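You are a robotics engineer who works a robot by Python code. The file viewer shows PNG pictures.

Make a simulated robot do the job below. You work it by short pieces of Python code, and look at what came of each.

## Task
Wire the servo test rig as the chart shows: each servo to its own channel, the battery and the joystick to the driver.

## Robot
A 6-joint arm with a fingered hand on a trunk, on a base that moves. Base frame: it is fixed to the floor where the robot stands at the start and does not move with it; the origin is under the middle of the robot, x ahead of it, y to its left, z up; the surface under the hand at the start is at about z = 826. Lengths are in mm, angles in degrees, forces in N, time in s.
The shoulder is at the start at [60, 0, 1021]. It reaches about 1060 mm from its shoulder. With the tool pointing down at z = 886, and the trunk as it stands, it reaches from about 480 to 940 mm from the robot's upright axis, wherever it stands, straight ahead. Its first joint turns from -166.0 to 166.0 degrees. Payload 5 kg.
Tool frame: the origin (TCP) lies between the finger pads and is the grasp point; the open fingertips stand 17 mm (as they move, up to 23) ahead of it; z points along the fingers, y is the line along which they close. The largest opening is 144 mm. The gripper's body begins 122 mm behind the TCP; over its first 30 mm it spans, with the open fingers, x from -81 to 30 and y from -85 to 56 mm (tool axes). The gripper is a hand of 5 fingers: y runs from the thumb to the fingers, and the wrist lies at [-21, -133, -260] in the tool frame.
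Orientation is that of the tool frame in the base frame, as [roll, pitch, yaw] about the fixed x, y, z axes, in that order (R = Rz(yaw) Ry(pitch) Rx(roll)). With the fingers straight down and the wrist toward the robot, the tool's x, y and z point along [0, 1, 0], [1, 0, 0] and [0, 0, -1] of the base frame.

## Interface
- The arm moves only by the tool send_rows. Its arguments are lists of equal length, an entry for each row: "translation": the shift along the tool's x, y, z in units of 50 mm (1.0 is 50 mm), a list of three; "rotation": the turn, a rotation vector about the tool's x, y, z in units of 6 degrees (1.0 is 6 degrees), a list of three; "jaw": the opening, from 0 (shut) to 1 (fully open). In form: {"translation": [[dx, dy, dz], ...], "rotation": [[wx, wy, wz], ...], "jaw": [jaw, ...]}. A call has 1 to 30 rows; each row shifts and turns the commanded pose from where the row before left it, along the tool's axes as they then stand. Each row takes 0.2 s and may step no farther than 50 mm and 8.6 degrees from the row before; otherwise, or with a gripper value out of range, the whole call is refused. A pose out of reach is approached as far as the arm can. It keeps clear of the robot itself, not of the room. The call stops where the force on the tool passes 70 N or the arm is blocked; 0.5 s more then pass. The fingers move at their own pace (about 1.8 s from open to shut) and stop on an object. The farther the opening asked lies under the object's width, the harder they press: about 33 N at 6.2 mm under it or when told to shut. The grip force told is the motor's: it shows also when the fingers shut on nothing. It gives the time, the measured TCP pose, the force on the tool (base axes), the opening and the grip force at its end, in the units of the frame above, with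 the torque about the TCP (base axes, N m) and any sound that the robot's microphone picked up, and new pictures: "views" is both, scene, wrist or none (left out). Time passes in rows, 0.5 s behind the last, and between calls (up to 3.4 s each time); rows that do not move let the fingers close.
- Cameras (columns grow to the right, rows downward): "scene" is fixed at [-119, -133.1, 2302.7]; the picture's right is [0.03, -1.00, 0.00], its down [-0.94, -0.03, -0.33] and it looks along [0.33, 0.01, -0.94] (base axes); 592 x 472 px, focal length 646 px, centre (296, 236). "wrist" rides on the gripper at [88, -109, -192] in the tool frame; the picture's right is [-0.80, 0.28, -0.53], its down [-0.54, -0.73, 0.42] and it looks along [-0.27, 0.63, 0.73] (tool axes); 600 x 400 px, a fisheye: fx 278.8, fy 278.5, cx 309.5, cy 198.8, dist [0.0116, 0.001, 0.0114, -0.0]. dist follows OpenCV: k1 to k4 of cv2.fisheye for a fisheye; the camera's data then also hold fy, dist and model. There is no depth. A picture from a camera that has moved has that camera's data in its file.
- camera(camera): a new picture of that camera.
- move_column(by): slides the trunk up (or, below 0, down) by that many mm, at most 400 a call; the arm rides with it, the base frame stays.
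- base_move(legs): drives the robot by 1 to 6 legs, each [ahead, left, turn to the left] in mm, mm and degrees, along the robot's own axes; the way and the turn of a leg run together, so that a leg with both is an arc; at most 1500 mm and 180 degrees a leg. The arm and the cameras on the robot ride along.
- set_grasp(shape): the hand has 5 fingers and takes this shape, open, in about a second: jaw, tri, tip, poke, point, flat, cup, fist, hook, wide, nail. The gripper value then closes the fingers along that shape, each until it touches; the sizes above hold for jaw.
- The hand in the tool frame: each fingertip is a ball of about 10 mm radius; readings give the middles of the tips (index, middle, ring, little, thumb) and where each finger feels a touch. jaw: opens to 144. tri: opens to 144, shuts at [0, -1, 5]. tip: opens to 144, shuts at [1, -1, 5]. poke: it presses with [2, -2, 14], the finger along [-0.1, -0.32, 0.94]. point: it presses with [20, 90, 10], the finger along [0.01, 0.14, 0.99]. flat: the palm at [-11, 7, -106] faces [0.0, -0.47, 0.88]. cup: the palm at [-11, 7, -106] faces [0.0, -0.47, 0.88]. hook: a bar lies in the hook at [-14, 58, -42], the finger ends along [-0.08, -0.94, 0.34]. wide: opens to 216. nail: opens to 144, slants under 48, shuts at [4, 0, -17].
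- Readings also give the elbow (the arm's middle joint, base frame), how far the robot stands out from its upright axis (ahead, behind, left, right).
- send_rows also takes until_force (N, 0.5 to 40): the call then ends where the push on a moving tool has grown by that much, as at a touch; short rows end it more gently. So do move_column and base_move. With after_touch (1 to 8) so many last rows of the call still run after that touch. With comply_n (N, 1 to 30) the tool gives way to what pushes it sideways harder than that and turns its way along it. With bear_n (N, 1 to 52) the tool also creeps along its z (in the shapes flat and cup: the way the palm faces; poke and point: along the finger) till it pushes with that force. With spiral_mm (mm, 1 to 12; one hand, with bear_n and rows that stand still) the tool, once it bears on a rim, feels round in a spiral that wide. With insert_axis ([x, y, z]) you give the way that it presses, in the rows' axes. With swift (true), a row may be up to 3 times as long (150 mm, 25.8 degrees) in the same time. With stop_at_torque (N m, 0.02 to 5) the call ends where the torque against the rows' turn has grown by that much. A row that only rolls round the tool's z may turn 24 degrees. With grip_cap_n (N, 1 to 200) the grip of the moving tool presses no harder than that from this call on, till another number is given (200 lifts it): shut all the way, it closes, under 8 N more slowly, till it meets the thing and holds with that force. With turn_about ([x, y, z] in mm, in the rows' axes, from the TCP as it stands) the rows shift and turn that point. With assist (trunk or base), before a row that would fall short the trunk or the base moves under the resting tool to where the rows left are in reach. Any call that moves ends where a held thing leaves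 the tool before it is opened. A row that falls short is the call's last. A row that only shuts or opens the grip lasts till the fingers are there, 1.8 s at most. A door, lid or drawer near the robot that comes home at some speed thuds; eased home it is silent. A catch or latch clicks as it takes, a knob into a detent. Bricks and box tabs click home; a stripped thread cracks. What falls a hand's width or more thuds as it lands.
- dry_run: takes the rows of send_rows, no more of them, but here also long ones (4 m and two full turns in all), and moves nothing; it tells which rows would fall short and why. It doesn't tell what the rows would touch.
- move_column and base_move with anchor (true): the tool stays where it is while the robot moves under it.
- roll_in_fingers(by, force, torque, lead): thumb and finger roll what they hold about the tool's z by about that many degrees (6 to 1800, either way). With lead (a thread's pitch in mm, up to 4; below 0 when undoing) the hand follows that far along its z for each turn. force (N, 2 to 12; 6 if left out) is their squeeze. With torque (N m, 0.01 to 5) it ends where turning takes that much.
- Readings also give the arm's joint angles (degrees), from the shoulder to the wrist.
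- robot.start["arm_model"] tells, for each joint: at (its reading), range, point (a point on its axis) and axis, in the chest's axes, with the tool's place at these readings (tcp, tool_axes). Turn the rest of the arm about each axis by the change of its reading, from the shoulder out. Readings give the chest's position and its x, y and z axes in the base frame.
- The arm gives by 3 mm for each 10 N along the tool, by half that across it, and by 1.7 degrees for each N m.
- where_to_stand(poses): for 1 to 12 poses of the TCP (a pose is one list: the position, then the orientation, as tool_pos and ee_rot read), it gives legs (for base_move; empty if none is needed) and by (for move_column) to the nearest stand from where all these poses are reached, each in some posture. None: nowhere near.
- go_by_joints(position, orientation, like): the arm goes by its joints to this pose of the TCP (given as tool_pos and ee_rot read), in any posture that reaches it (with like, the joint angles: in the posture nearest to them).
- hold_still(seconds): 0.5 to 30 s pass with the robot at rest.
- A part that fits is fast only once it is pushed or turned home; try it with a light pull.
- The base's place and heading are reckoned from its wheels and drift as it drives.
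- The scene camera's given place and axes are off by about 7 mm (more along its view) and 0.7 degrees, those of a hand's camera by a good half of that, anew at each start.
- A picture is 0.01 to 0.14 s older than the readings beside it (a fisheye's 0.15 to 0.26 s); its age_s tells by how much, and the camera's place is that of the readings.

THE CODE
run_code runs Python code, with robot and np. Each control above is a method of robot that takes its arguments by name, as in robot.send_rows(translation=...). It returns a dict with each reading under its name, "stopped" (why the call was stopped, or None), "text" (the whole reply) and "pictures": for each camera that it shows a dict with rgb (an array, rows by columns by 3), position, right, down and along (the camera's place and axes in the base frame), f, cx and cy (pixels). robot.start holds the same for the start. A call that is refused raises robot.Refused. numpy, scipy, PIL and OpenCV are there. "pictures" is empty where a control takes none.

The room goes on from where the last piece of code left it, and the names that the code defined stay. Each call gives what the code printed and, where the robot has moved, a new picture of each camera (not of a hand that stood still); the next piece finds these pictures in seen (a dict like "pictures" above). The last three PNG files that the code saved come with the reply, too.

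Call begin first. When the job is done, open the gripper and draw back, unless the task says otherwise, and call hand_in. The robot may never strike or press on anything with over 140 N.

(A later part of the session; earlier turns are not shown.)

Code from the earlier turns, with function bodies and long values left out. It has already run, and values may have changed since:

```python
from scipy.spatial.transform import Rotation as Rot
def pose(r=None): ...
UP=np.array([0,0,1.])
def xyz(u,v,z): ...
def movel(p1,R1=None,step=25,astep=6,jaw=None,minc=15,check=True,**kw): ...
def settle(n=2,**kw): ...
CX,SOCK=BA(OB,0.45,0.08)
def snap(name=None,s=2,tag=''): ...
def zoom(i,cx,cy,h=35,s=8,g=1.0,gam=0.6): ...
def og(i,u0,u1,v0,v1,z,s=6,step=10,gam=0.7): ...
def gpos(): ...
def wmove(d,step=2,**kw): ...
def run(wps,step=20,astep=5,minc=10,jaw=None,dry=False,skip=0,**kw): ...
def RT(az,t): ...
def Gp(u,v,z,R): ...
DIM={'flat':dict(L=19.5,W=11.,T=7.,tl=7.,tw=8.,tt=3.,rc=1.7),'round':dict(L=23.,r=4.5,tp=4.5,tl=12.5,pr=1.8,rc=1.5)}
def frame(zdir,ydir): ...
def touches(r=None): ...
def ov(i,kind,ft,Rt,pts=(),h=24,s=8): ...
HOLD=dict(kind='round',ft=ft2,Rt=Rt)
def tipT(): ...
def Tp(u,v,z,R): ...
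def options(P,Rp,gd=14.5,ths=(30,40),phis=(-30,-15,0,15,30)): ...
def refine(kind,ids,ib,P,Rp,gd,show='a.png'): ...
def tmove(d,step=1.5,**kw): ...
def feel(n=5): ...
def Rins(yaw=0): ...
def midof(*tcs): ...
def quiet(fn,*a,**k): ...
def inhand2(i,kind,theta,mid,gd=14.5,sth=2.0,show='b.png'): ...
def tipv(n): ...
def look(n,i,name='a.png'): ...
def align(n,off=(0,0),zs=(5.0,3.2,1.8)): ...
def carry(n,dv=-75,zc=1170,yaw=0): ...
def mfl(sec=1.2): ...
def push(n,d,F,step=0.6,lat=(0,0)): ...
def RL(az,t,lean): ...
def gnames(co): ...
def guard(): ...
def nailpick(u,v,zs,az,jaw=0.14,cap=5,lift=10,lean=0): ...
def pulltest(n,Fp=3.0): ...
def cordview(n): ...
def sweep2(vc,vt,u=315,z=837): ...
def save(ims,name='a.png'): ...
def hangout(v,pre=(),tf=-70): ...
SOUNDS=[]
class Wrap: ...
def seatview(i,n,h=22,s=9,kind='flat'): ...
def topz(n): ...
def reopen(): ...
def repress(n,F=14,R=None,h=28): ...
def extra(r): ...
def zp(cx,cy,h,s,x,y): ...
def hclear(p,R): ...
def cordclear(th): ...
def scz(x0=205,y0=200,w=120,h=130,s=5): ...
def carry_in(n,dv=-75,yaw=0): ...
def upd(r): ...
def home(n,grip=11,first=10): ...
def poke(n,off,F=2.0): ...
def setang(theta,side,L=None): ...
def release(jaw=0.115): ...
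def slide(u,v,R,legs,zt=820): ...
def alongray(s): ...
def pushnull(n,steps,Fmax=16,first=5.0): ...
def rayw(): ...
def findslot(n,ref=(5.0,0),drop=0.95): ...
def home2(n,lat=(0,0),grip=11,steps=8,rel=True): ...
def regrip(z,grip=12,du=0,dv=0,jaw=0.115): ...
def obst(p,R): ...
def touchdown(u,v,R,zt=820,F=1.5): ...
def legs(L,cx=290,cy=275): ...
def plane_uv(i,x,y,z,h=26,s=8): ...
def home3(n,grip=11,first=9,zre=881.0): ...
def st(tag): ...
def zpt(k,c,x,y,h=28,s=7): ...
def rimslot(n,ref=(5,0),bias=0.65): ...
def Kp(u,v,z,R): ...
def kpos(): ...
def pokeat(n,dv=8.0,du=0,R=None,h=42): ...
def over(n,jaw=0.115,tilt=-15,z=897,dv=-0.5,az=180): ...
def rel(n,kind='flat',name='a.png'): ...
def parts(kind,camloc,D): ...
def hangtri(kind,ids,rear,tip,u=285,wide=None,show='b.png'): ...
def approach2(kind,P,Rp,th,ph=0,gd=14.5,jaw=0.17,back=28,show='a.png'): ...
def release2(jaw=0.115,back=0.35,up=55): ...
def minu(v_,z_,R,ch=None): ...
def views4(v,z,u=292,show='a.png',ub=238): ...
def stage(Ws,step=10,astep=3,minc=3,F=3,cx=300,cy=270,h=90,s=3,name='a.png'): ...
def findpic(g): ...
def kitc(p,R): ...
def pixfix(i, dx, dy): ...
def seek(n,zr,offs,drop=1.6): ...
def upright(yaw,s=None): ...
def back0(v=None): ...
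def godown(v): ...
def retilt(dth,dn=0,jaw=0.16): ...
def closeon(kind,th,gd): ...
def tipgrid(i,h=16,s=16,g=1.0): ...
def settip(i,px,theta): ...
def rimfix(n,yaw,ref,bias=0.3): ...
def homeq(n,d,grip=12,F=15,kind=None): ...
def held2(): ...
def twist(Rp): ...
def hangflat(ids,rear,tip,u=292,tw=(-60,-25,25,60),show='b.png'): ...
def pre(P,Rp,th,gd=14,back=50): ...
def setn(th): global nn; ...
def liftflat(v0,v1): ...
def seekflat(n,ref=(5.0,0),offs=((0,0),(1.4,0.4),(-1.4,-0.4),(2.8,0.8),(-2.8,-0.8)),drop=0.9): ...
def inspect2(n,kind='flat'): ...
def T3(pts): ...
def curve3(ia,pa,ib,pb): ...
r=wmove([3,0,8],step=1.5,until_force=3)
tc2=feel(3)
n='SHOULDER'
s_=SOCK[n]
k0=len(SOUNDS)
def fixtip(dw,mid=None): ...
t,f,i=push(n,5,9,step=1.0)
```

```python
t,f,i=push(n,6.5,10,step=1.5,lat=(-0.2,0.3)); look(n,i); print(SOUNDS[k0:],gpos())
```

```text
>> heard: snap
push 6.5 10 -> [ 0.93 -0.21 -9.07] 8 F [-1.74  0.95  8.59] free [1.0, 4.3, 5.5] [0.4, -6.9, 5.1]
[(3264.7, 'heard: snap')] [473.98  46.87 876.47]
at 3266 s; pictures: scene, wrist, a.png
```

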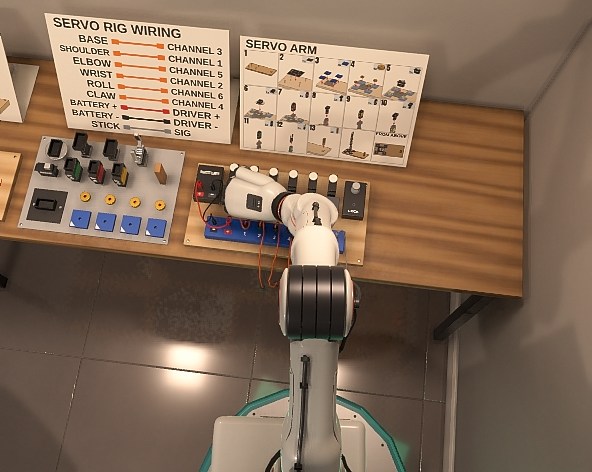

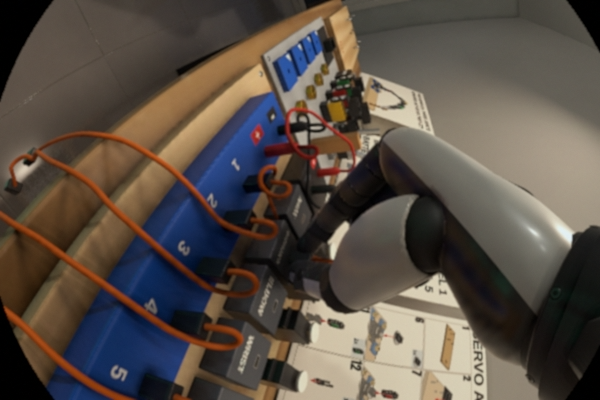

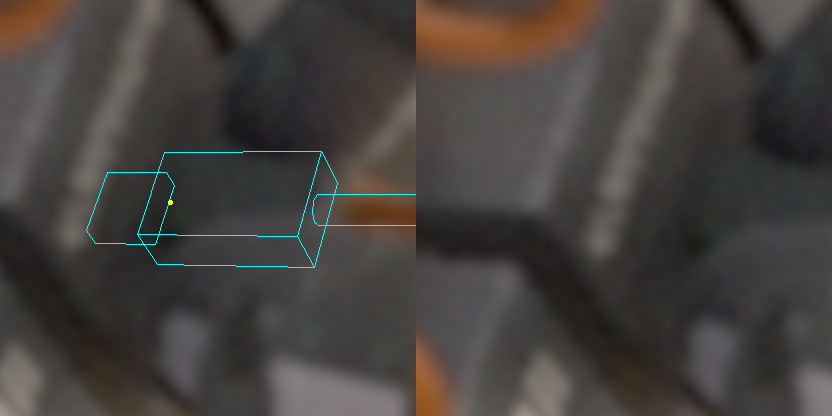

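```python
ok=release2(jaw=0.125,back=0.7,up=40); print(ok,SOUNDS[k0:])
def topview(v,name='b.png'):
    run([Gp(490,v,975,RT(183,-22))],minc=3,astep=4); settle(2); i=snap(); v0=int(round(v/10)*10); save([og(i,360,530,v0-120,v0+90,864,5)],name); return i
if ok:
    topview(40); godown(85); ids=views4(6,686,u=286)
```

```text
True [(3264.7, 'heard: snap')]
at 3285 s; pictures: scene, wrist, b.png, a.png
```

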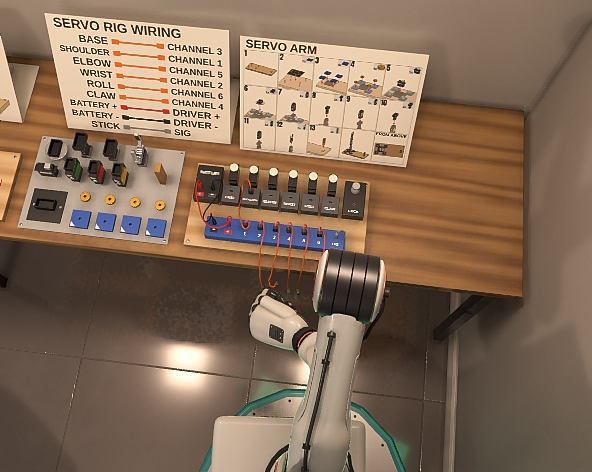

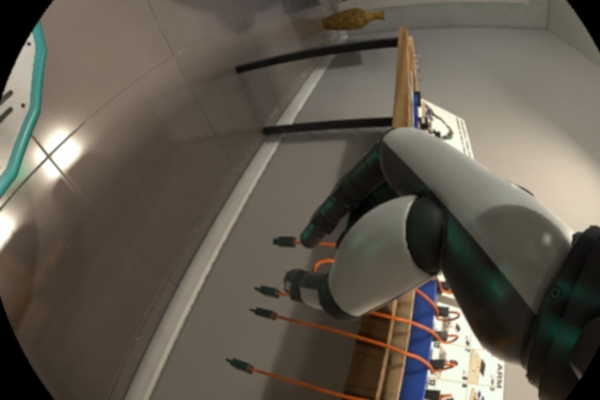

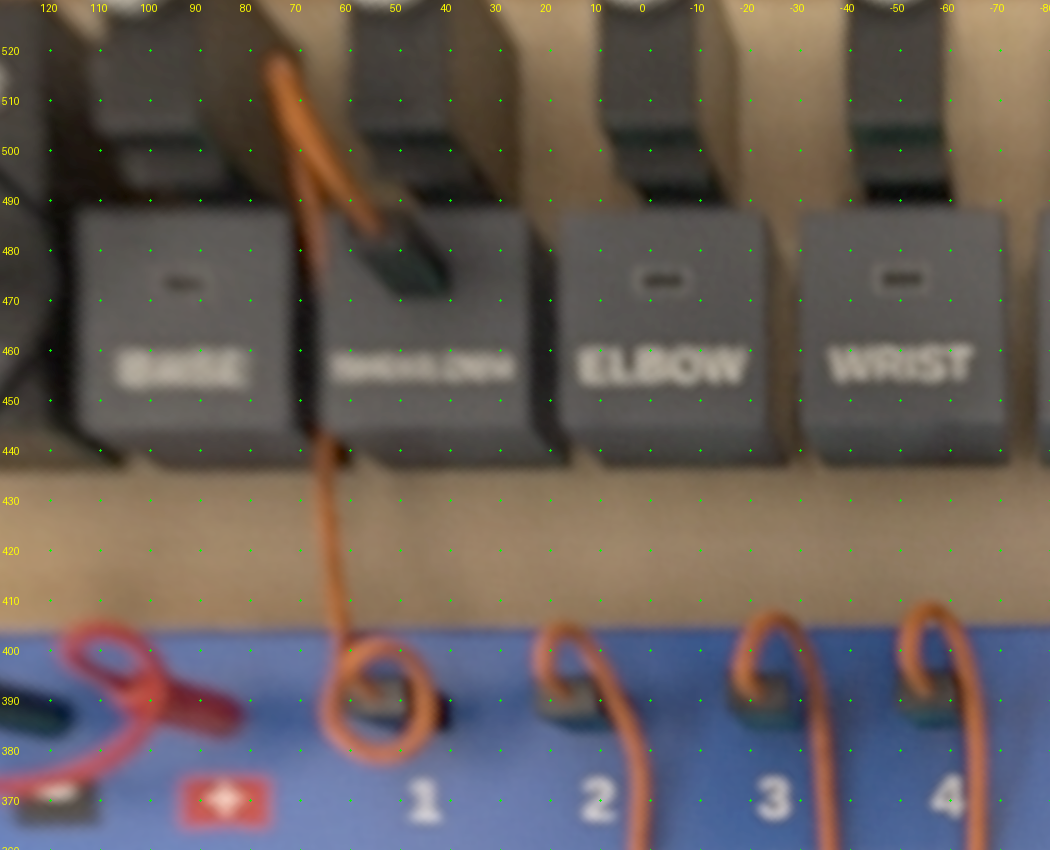

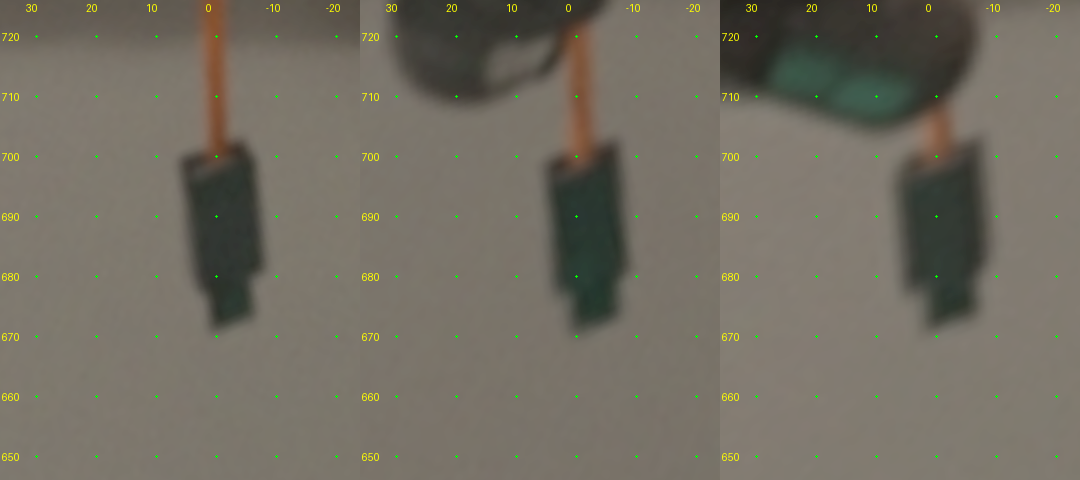

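```python
P,Rp=hangflat(ids,[(-0.2,699.5),(-0.8,699.5),(-0.7,699.5)],[(-2.7,672.3),(-3.3,672.3),(-2.7,672.3)],u=286,tw=(-50,30,60))
options(P,Rp,gd=14,ths=(50,),phis=(0,-20,90,-90))
```

```text
rear [287.01  -0.18 698.94] [0.1, 0.2, 0.1] tip [286.05  -2.89 672.27] [0.2, 0.3, 0.2] len 26.8
-50 front [285.72  -2.03 680.73] axis [-0.1  -0.11 -0.99] wide [ 0.44  0.89 -0.14] twist -26 err 6.60
30 front [287.19  -1.95 679.67] axis [-0.03 -0.09 -1.  ] wide [-0.41  0.91 -0.07] twist 24 err 4.15
60 front [286.58  -1.99 680.01] axis [-0.03 -0.09 -1.  ] wide [-0.43  0.9  -0.07] twist 26 err 4.23
50 0 z [ 0.65  0.32 -0.69] q [ 11.  63. 121. -55. -69. -44.] e 0 0 (30, 15) (375, 18)
50 -20 z [ 0.48  0.52 -0.7 ] q [ 13.  65. 108. -85. -70. -29.] e 0 0 (17, 17) (351, 18)
50 90 z [ 0.36 -0.73 -0.59] q [-46.  68. 113.  93. -76. -42.] e 0 0 (-7, 14) (619, 1)
50 -90 z [-0.4   0.61 -0.69] q [  -1.   91.   44. -110. -134.   13.] e 0 0 (-45, 9) (448, 21)
at 3285 s; pictures: b.png
```

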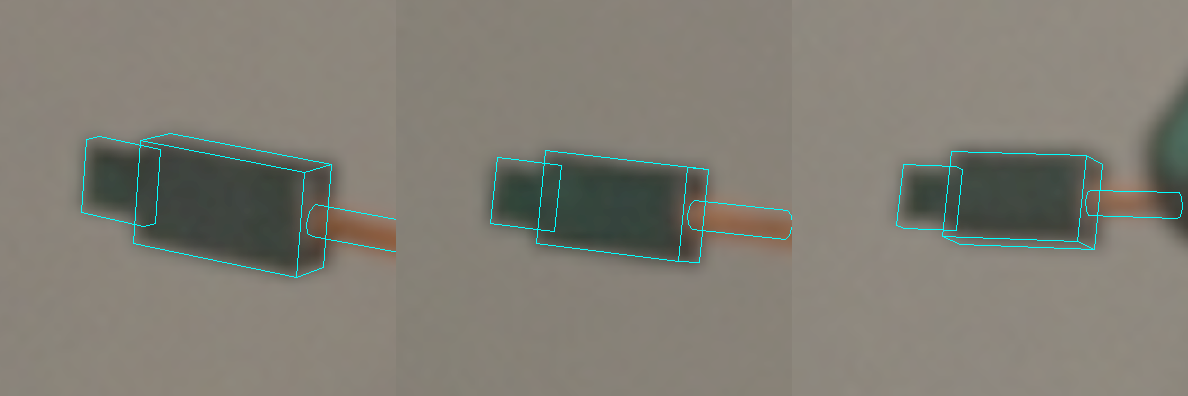

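```python
TH=51; setn(TH); Rp=Rp@Rot.from_euler('z',4,degrees=True).as_matrix(); print(twist(Rp)); pre(P,Rp,TH)
ia,ib=approach2('flat',P,Rp,TH,gd=14,jaw=0.16,show='b.png'); settle(4); ib=snap()
P,Rp,ft,Rt,off=refine('flat',ids+[ia],ib,P,Rp,14); print(mfl(0.5),twist(Rp))
```

```text
20.474142804409155
off [1.1  0.2  0.04] None
front [288.02  -1.78 679.4 ] axis [-0.05 -0.1  -0.99] wide [-0.34  0.94 -0.08] err 6.4
grip point off [-0.48  0.5   1.94] axis [ 0.81 -0.14  0.57] wide [0.04 0.98 0.18] err 6.4
[-0.24 -0.01  0.19] 20.14113863131331
at 3293 s; pictures: scene, wrist, b.png, a.png
```

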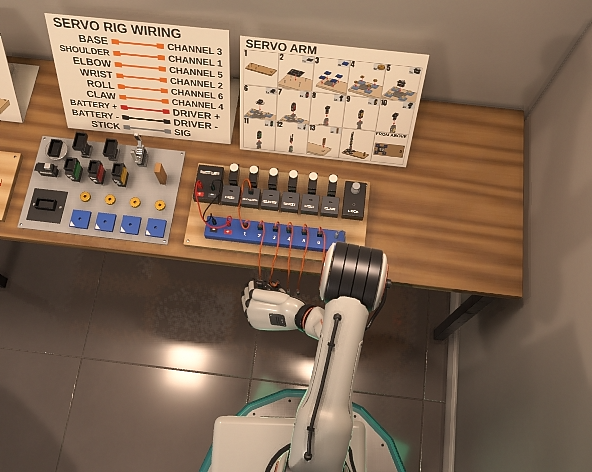

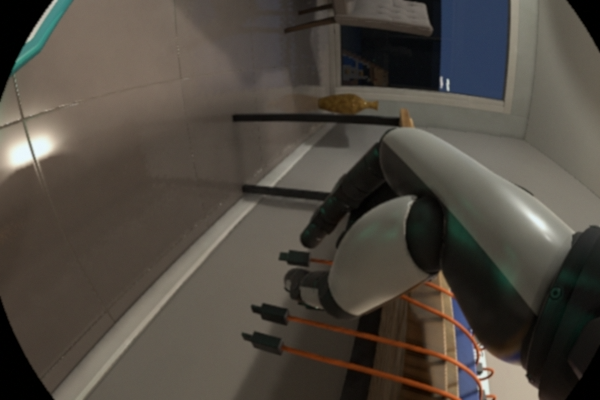

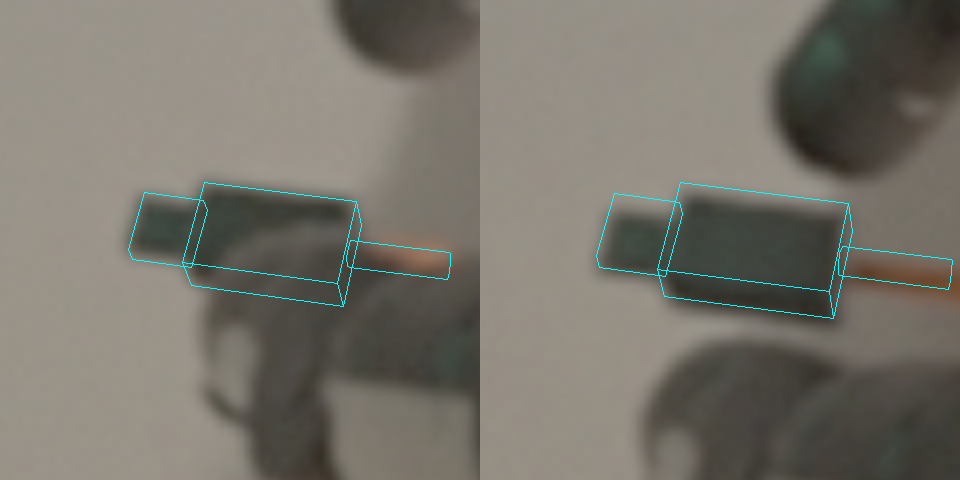

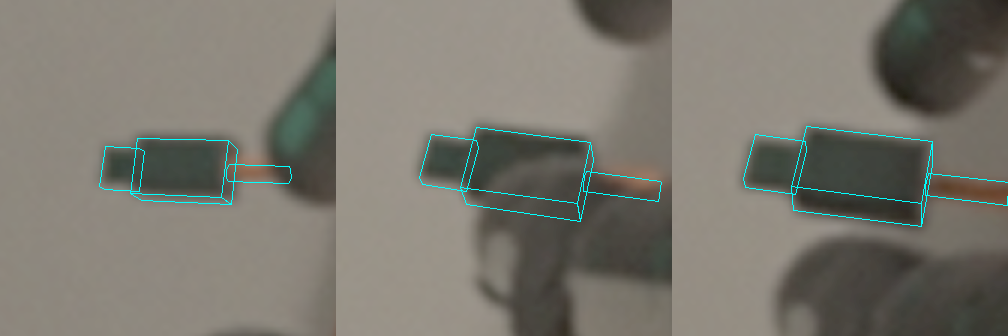

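```python
tmove(off*0.8); settle(4); tc,i=closeon('flat',54,14)
```

```text
touch [ 0.98  4.97  4.72  1.05 -7.12  3.88] tips [  1.9  12.7   6.    0.6 -16.1   3.5] rel [-0.92 -7.72 -1.28  0.45  8.98  0.38] w 8.4 g 7.2
n off -0.3
in hand: theta 53.6 side -7.0 gd 13.9 wide [0.07 0.99 0.1 ] tip [18.59 -3.04 16.77] err 11.9
at 3299 s; pictures: scene, wrist, a.png
```

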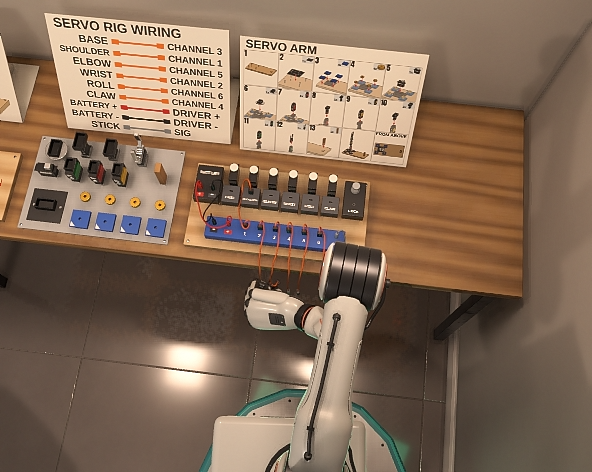

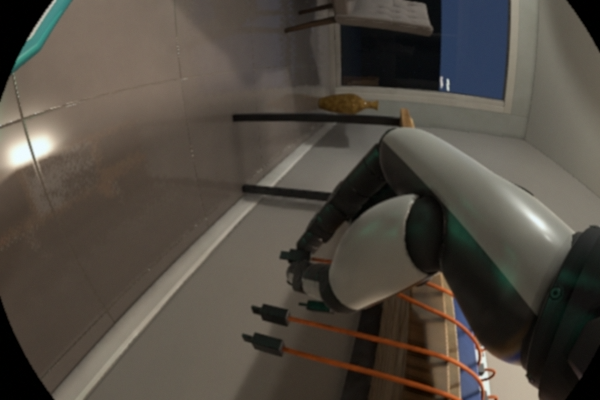

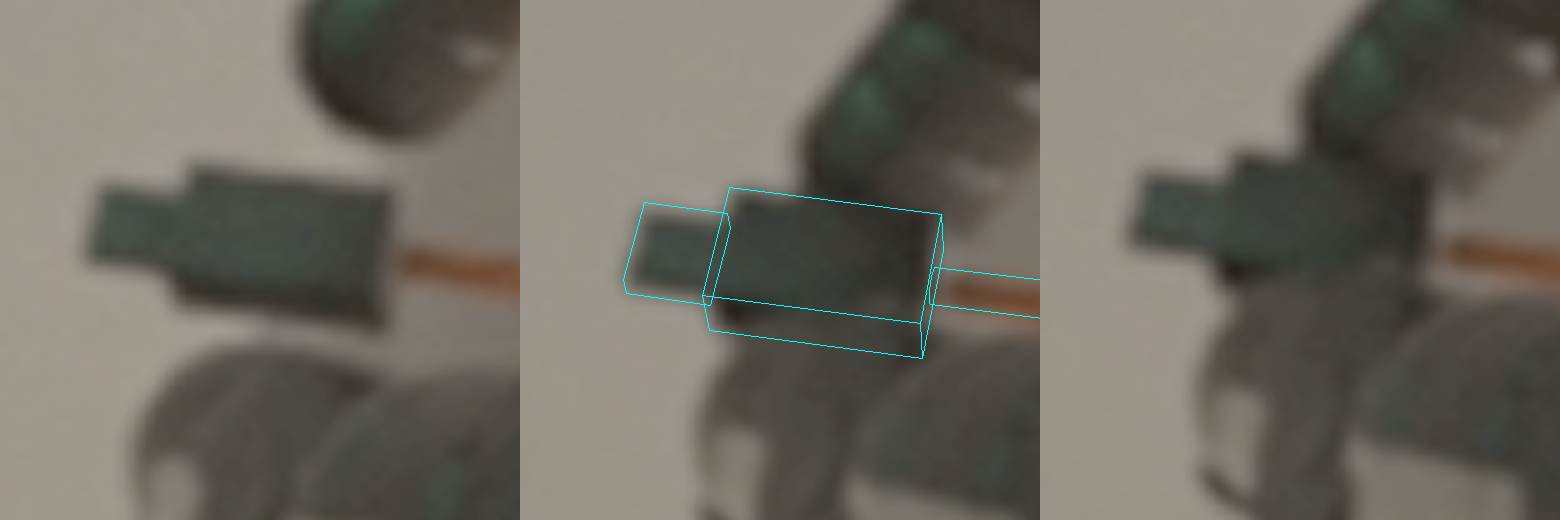

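```python
def liftflat(v0,v1):
    g=gpos(); R=pose()[1]
    return stage([[Gp(g[0]-18,g[1]+10,g[2]+18,R),Gp(258,v0,765,RT(180,-43))],[Gp(256,v0,815,RT(180,-32)),Gp(262,v0,860,RT(180,-28))],[Gp(284,v0,915,RT(180,-30)),Gp(325,(v0+v1)/2,975,RT(180,-35))]],name='b.png')
ok=liftflat(18,-10)
if ok: ok=stage([[Gp(390,-15,1020,RT(180,-42))],[Gp(450,-40,1000,RT(180,-46))],[Tp(478,-50,930,RT(180,-44))]],h=110,s=3,cx=290,cy=280)
i=snap(); save([ov(i,'flat',HOLD['ft'],HOLD['Rt'],h=26,s=10),zoom(i,297,260,26,10)],'c.png')
```

```text
[259.  17. 766.] [-0.4 -0.  -0.4] None
[261.  17. 859.] [ 0.1  0.3 -0.5] None
[325.   4. 978.] [-0.4 -0.9  0.7] None
[ 392.  -14. 1017.] [ 0.3  0.7 -0.2] None
[ 449.  -40. 1002.] [-0.1  0.3 -0.4] None
[483. -47. 949.] [-0.  -1.   0.8] None
at 3325 s; pictures: scene, wrist, b.png, a.png, c.png
```

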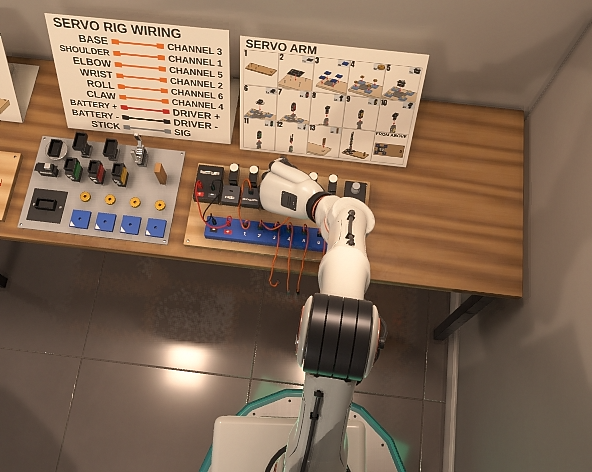

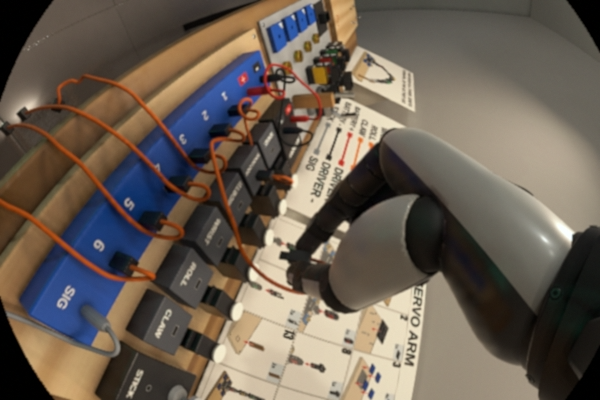

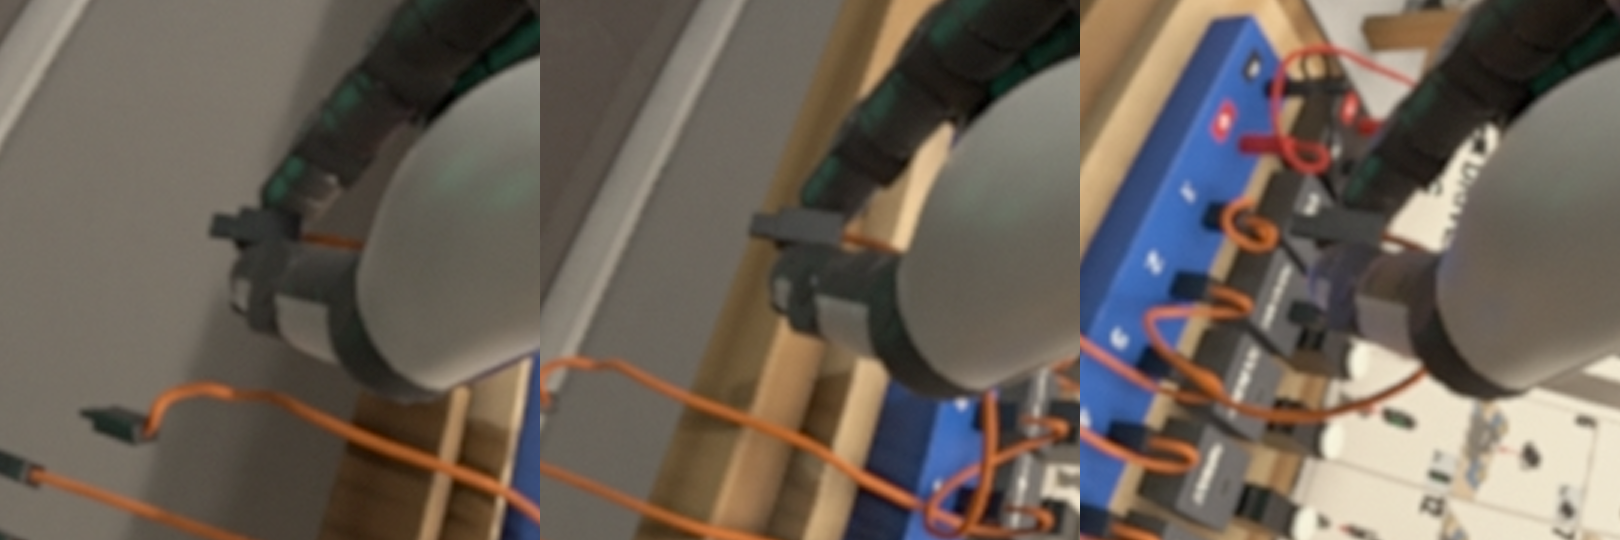

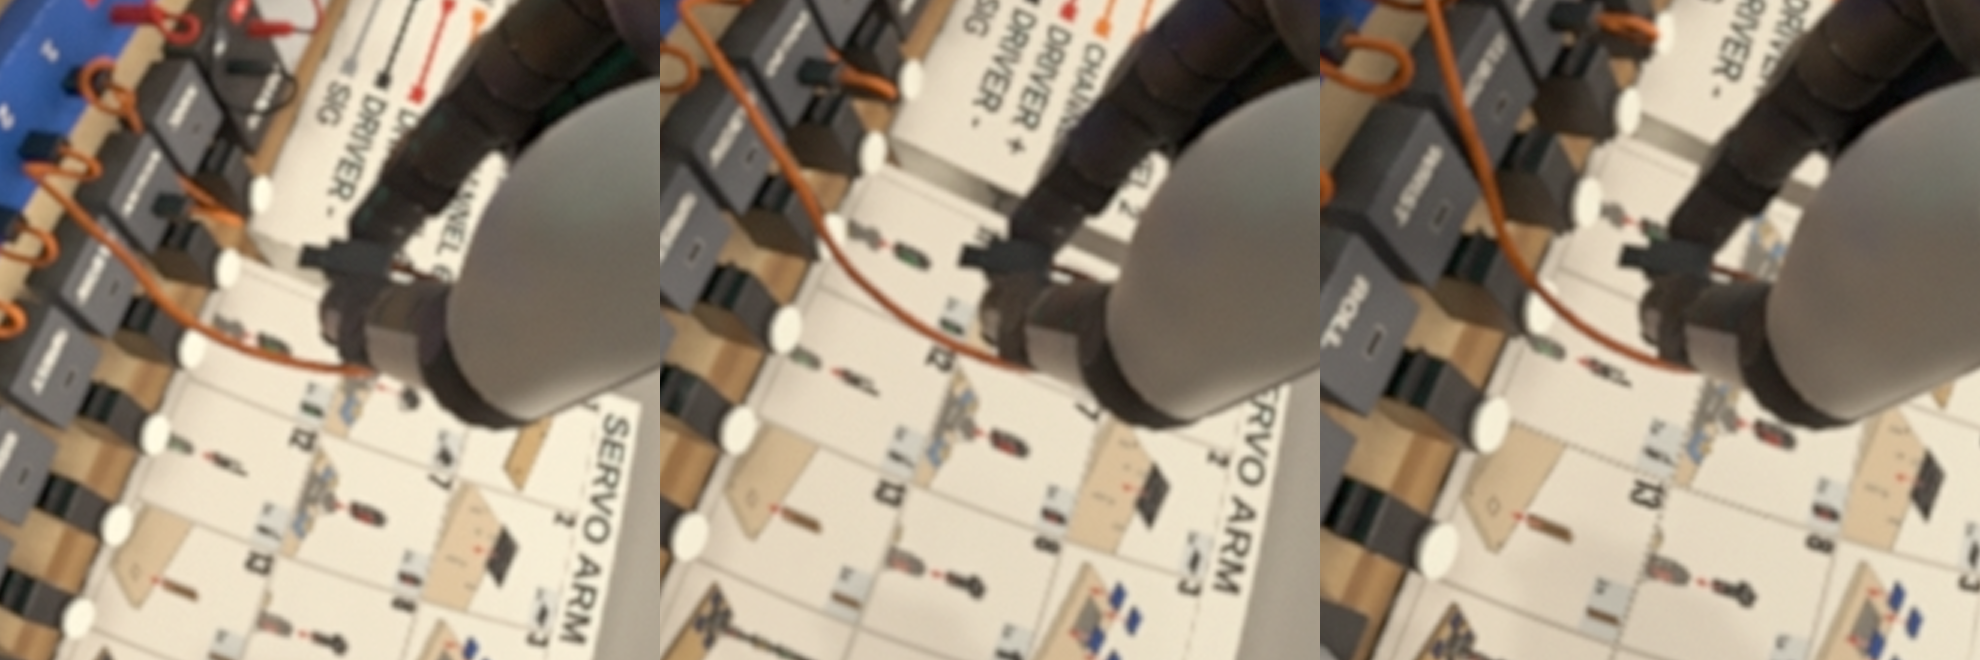

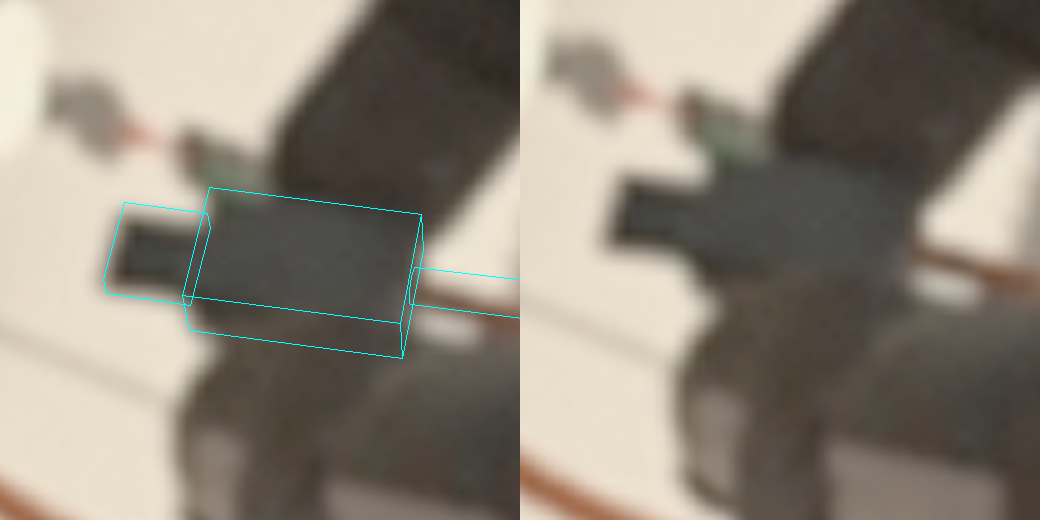

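```python
n='WRIST'; s_=SOCK[n]
ok=stage([[Tp(s_[0]+8,s_[1],s_[2]+35,Rins(0))],[Tp(s_[0]+7,s_[1],s_[2]+9,Rins(0))]],h=80,s=5,cx=280,cy=250,minc=-20,step=8,name='b.png')
t,i,k=tipv(n); print(t,k); look(n,i)
```

```text
[485. -49. 920.] [ 0.6 -0.3 -1. ] None
[482. -51. 895.] [-0.3  0.3 -0.8] None
[ 8.44 -0.53 10.84] 6
at 3328 s; pictures: scene, wrist, b.png, a.png
```

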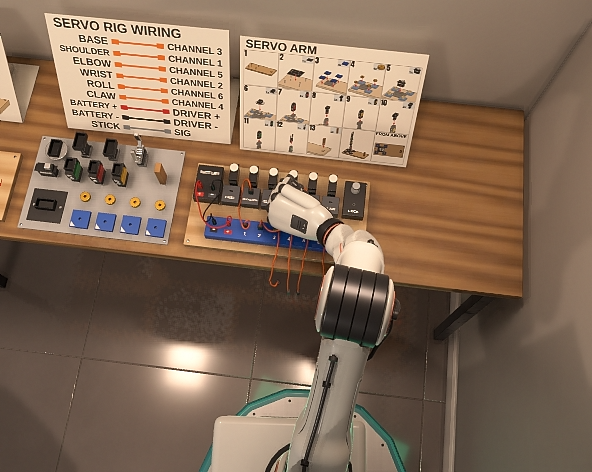

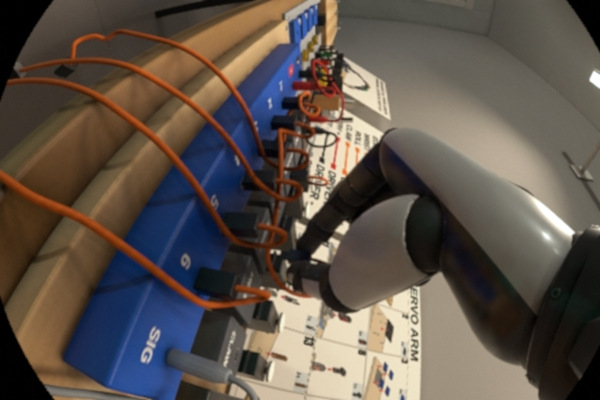

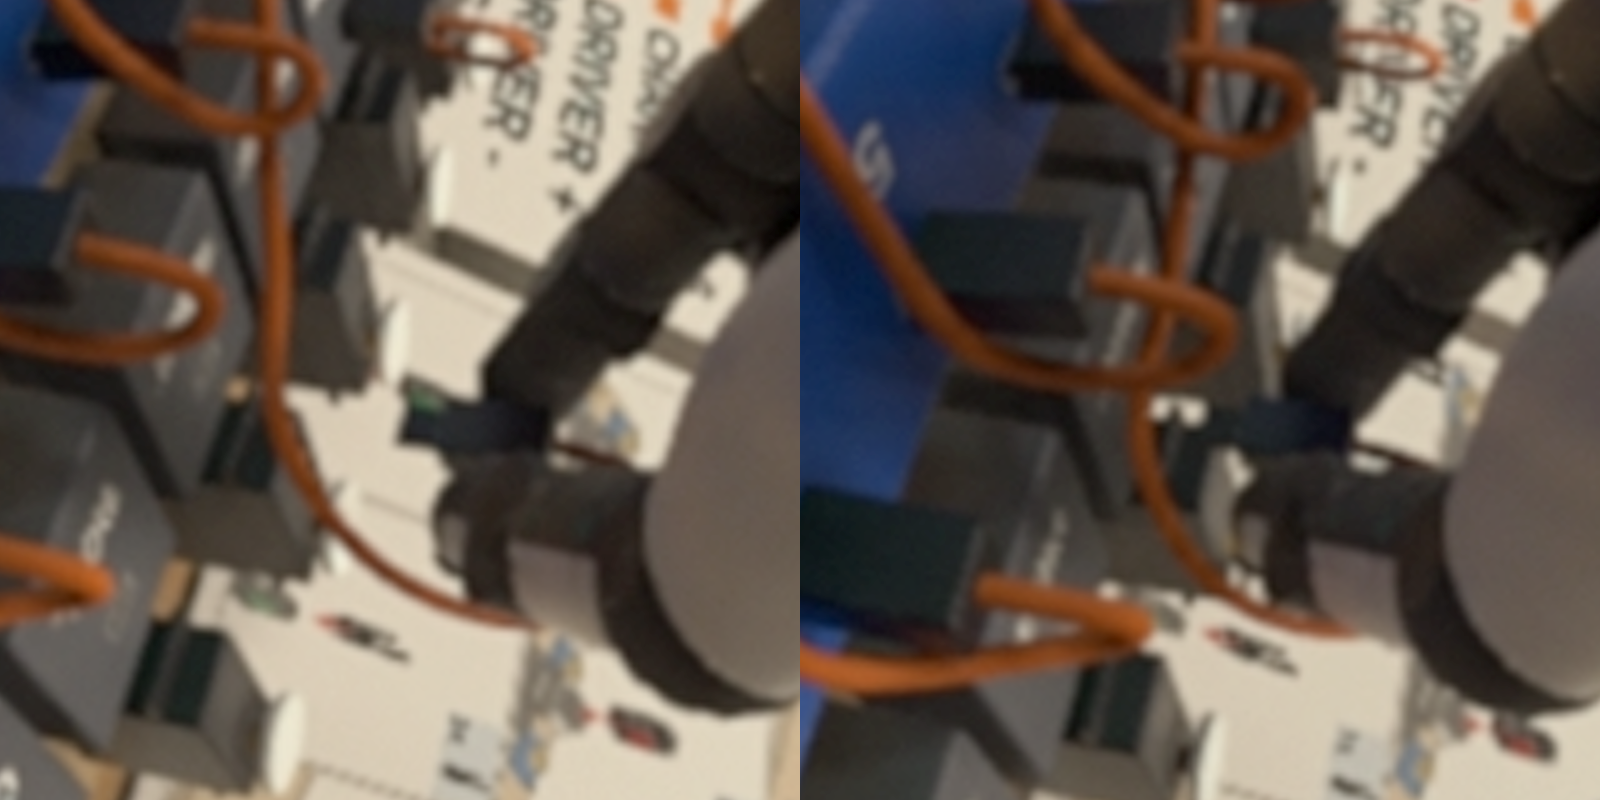

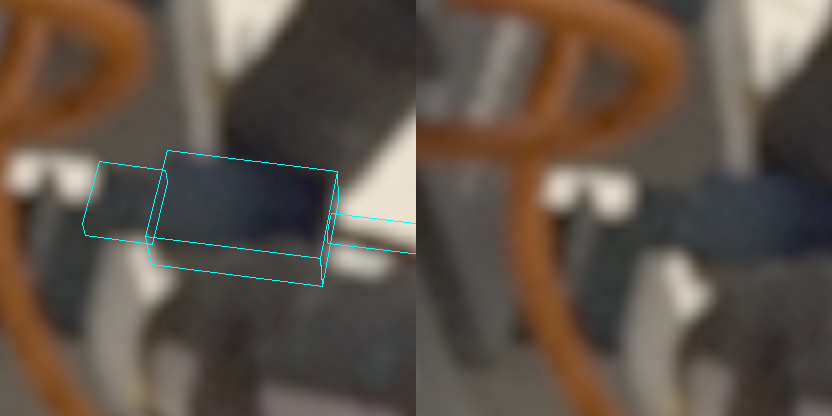

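```python
def pivot(n,dth=16,ref=(7.5,0),F=3.0,grip=5):
    t,i=align(n,ref,zs=(6,3.5)); t,f,i=poke(n,ref,F=F); print('rim',t[2]+0.15*f[2])
    if f[2]<2.2: quiet(wmove,[0,0,-(2.8-f[2])*0.4],step=0.5)
    settle(2,jaw=0,grip_cap_n=grip); print(mfl(0.5),touches()); ia=snap()
    p,R=pose(); g=p+R@HOLD['mid']; ax=HOLD['Rt'][:,1]; Q=Rot.from_rotvec(np.radians(dth)*ax).as_matrix(); R2=R@Q
    r=movel(g-R2@HOLD['mid']-UP*0.3,R2,step=2,astep=1.6,check=False); print(r['stopped'],mfl(0.5),touches())
    settle(2,jaw=0,grip_cap_n=7); ib=snap(); old=dict(HOLD)
    HOLD.update(Rt=Q.T@HOLD['Rt'],ft=HOLD['mid']+Q.T@(HOLD['ft']-HOLD['mid']))
    wmove([0,0,10],step=2); settle(1); ic=snap()
    save([ov(ia,'flat',old['ft'],old['Rt'],h=22,s=10),ov(ib,'flat',HOLD['ft'],HOLD['Rt'],h=22,s=10),ov(ic,'flat',HOLD['ft'],HOLD['Rt'],h=22,s=10),ov(ic,'flat',old['ft'],old['Rt'],h=22,s=10)]); return ic
ic=pivot('WRIST')
```

```text
aligned [6.69 0.57 3.54] 7
poke (7.5, 0) -> [ 7.38  0.   -0.18] 8 F [ 0.23 -0.21  1.37] z0 0.03 
rim 0.030050358703163527
[-0.19 -0.61  2.8 ] [[0.7, 4.3, 6.1], None, None, None, [0.3, -7.4, 4.2]]
None [ 1.07 -0.21  2.67] [[1.4, 4.8, 5.0], None, None, None, [-0.5, -7.0, 5.3]]
at 3342 s; pictures: scene, wrist, a.png
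```

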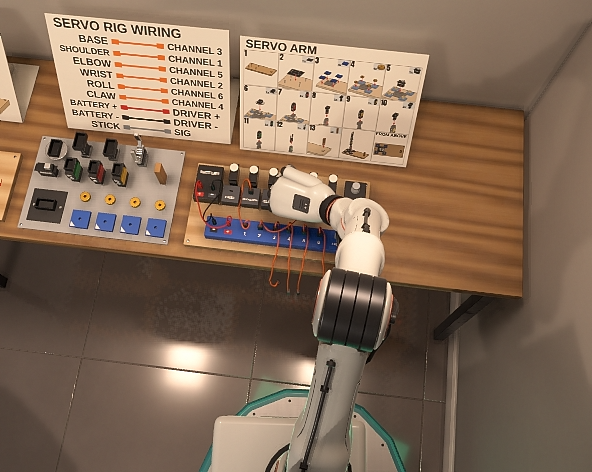

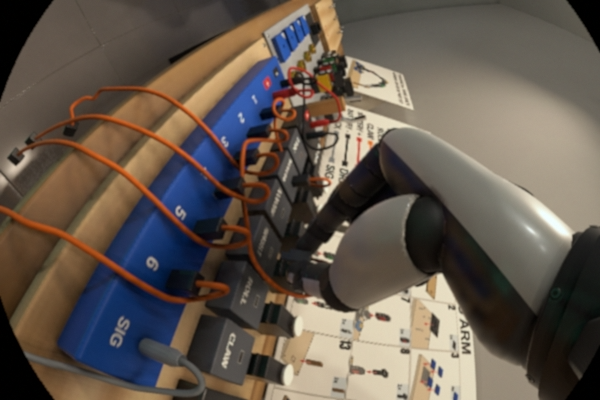

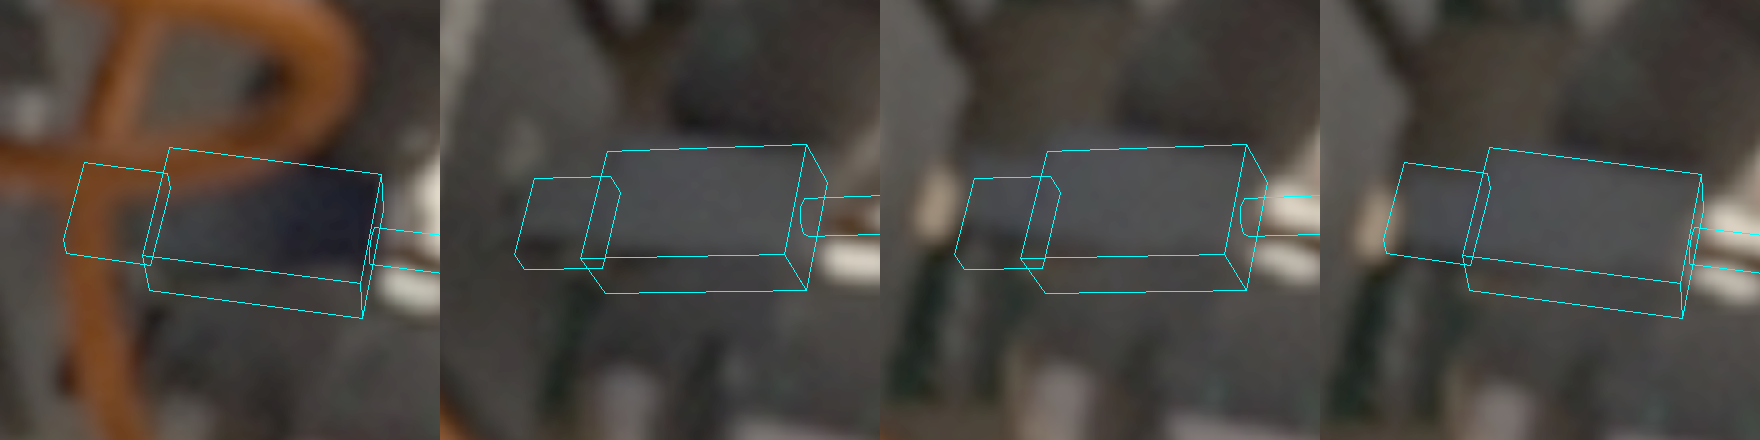

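```python
def white(n,th,sth=6,dv=0,du=0,z=965):
    s_=SOCK[n]; r=run([Gp(s_[0]+du,s_[1]+dv,z,RT(180,-42))],step=10,astep=3,minc=-20,until_force=3); settle(2); tc=feel(3); i=snap()
    gd=(HOLD['ft']-HOLD['mid'])@HOLD['Rt'][:,2]; inhand2(i,'flat',th,midof(tc),gd=gd,sth=sth,show=None)
    save([ov(i,'flat',HOLD['ft'],HOLD['Rt'],h=24,s=10),zoom(i,294,258,24,10)]); return i
i=white('WRIST',46,dv=-15)
```

```text
touch [ 1.03  5.2   5.5   1.23 -7.1   4.8 ] tips [  2.3  12.1   6.6  -0.2 -16.7   4.8] rel [-1.27 -6.9  -1.1   1.43  9.6   0.  ] w 6.5 g 7.0
in hand: theta 54.1 side -6.8 gd 13.4 wide [0.05 0.99 0.13] tip [18.09 -3.04 17.1 ] err 19.4
at 3349 s; pictures: scene, wrist, a.png
```

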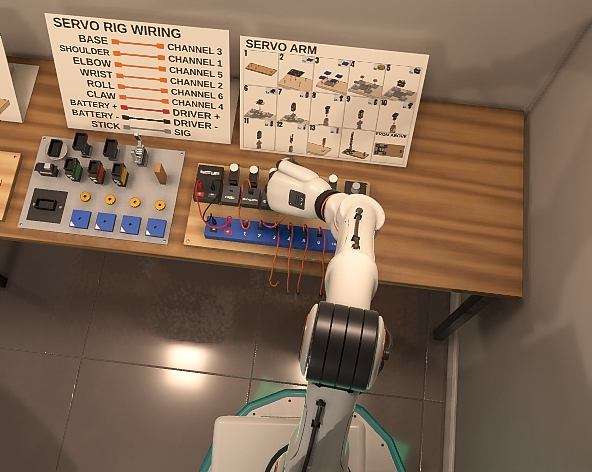

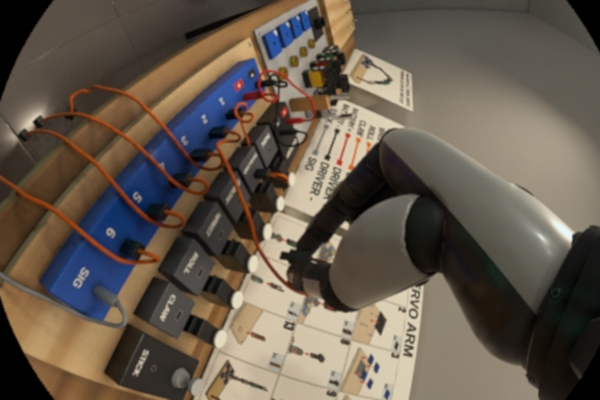

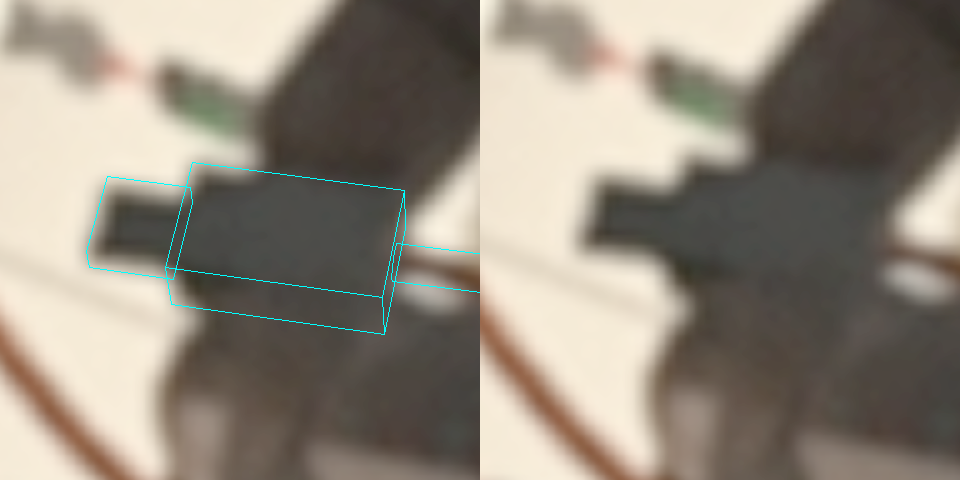

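```python
def Rsl(d): return Rins(0)@Rot.from_rotvec(np.radians(d)*HOLD['Rt'][:,1]).as_matrix()
def slant(n,d=16):
    s_=SOCK[n]; R=Rsl(d)
    ok=stage([[Tp(s_[0]+5,s_[1],s_[2]+30,R),Tp(s_[0]+5,s_[1],s_[2]+9,R)]],h=70,s=6,cx=280,cy=250,minc=-20,step=8,name='c.png')
    t,i=align(n,(5.5,0),zs=(6,3.5)); t,f,i=poke(n,(5.5,0)); look(n,i,'b.png'); zr=t[2]+0.15*f[2]; dd=rayw(); s=float(np.clip((zr-1.0)/(-dd[2]),-4,4))*0.8; print('ray',dd,'s %.1f'%s)
    alongray(s); t,f,i=poke(n,(0.3,0)); look(n,i); return t[2]+0.15*f[2]
k0=len(SOUNDS); z=slant('WRIST')
```

```text
[489. -49. 895.] [ 0.7 -0.2  0.1] None
aligned [6.32 0.08 2.99] 11
poke (5.5, 0) -> [ 4.55 -0.53  0.02] 11 F [-0.34 -0.57  0.34] z0 0.07 
ray [ 0.73  0.53 -0.43] s -1.7
theta 59.5 side -7.9 gd 13.2 tip [18.59 -3.8  15.63]
poke (0.3, 0) -> [-0.13 -0.74 -1.21] 12 F [ 0.93 -0.85  1.64] z0 -0.96
at 3366 s; pictures: scene, wrist, c.png, b.png, a.png
```

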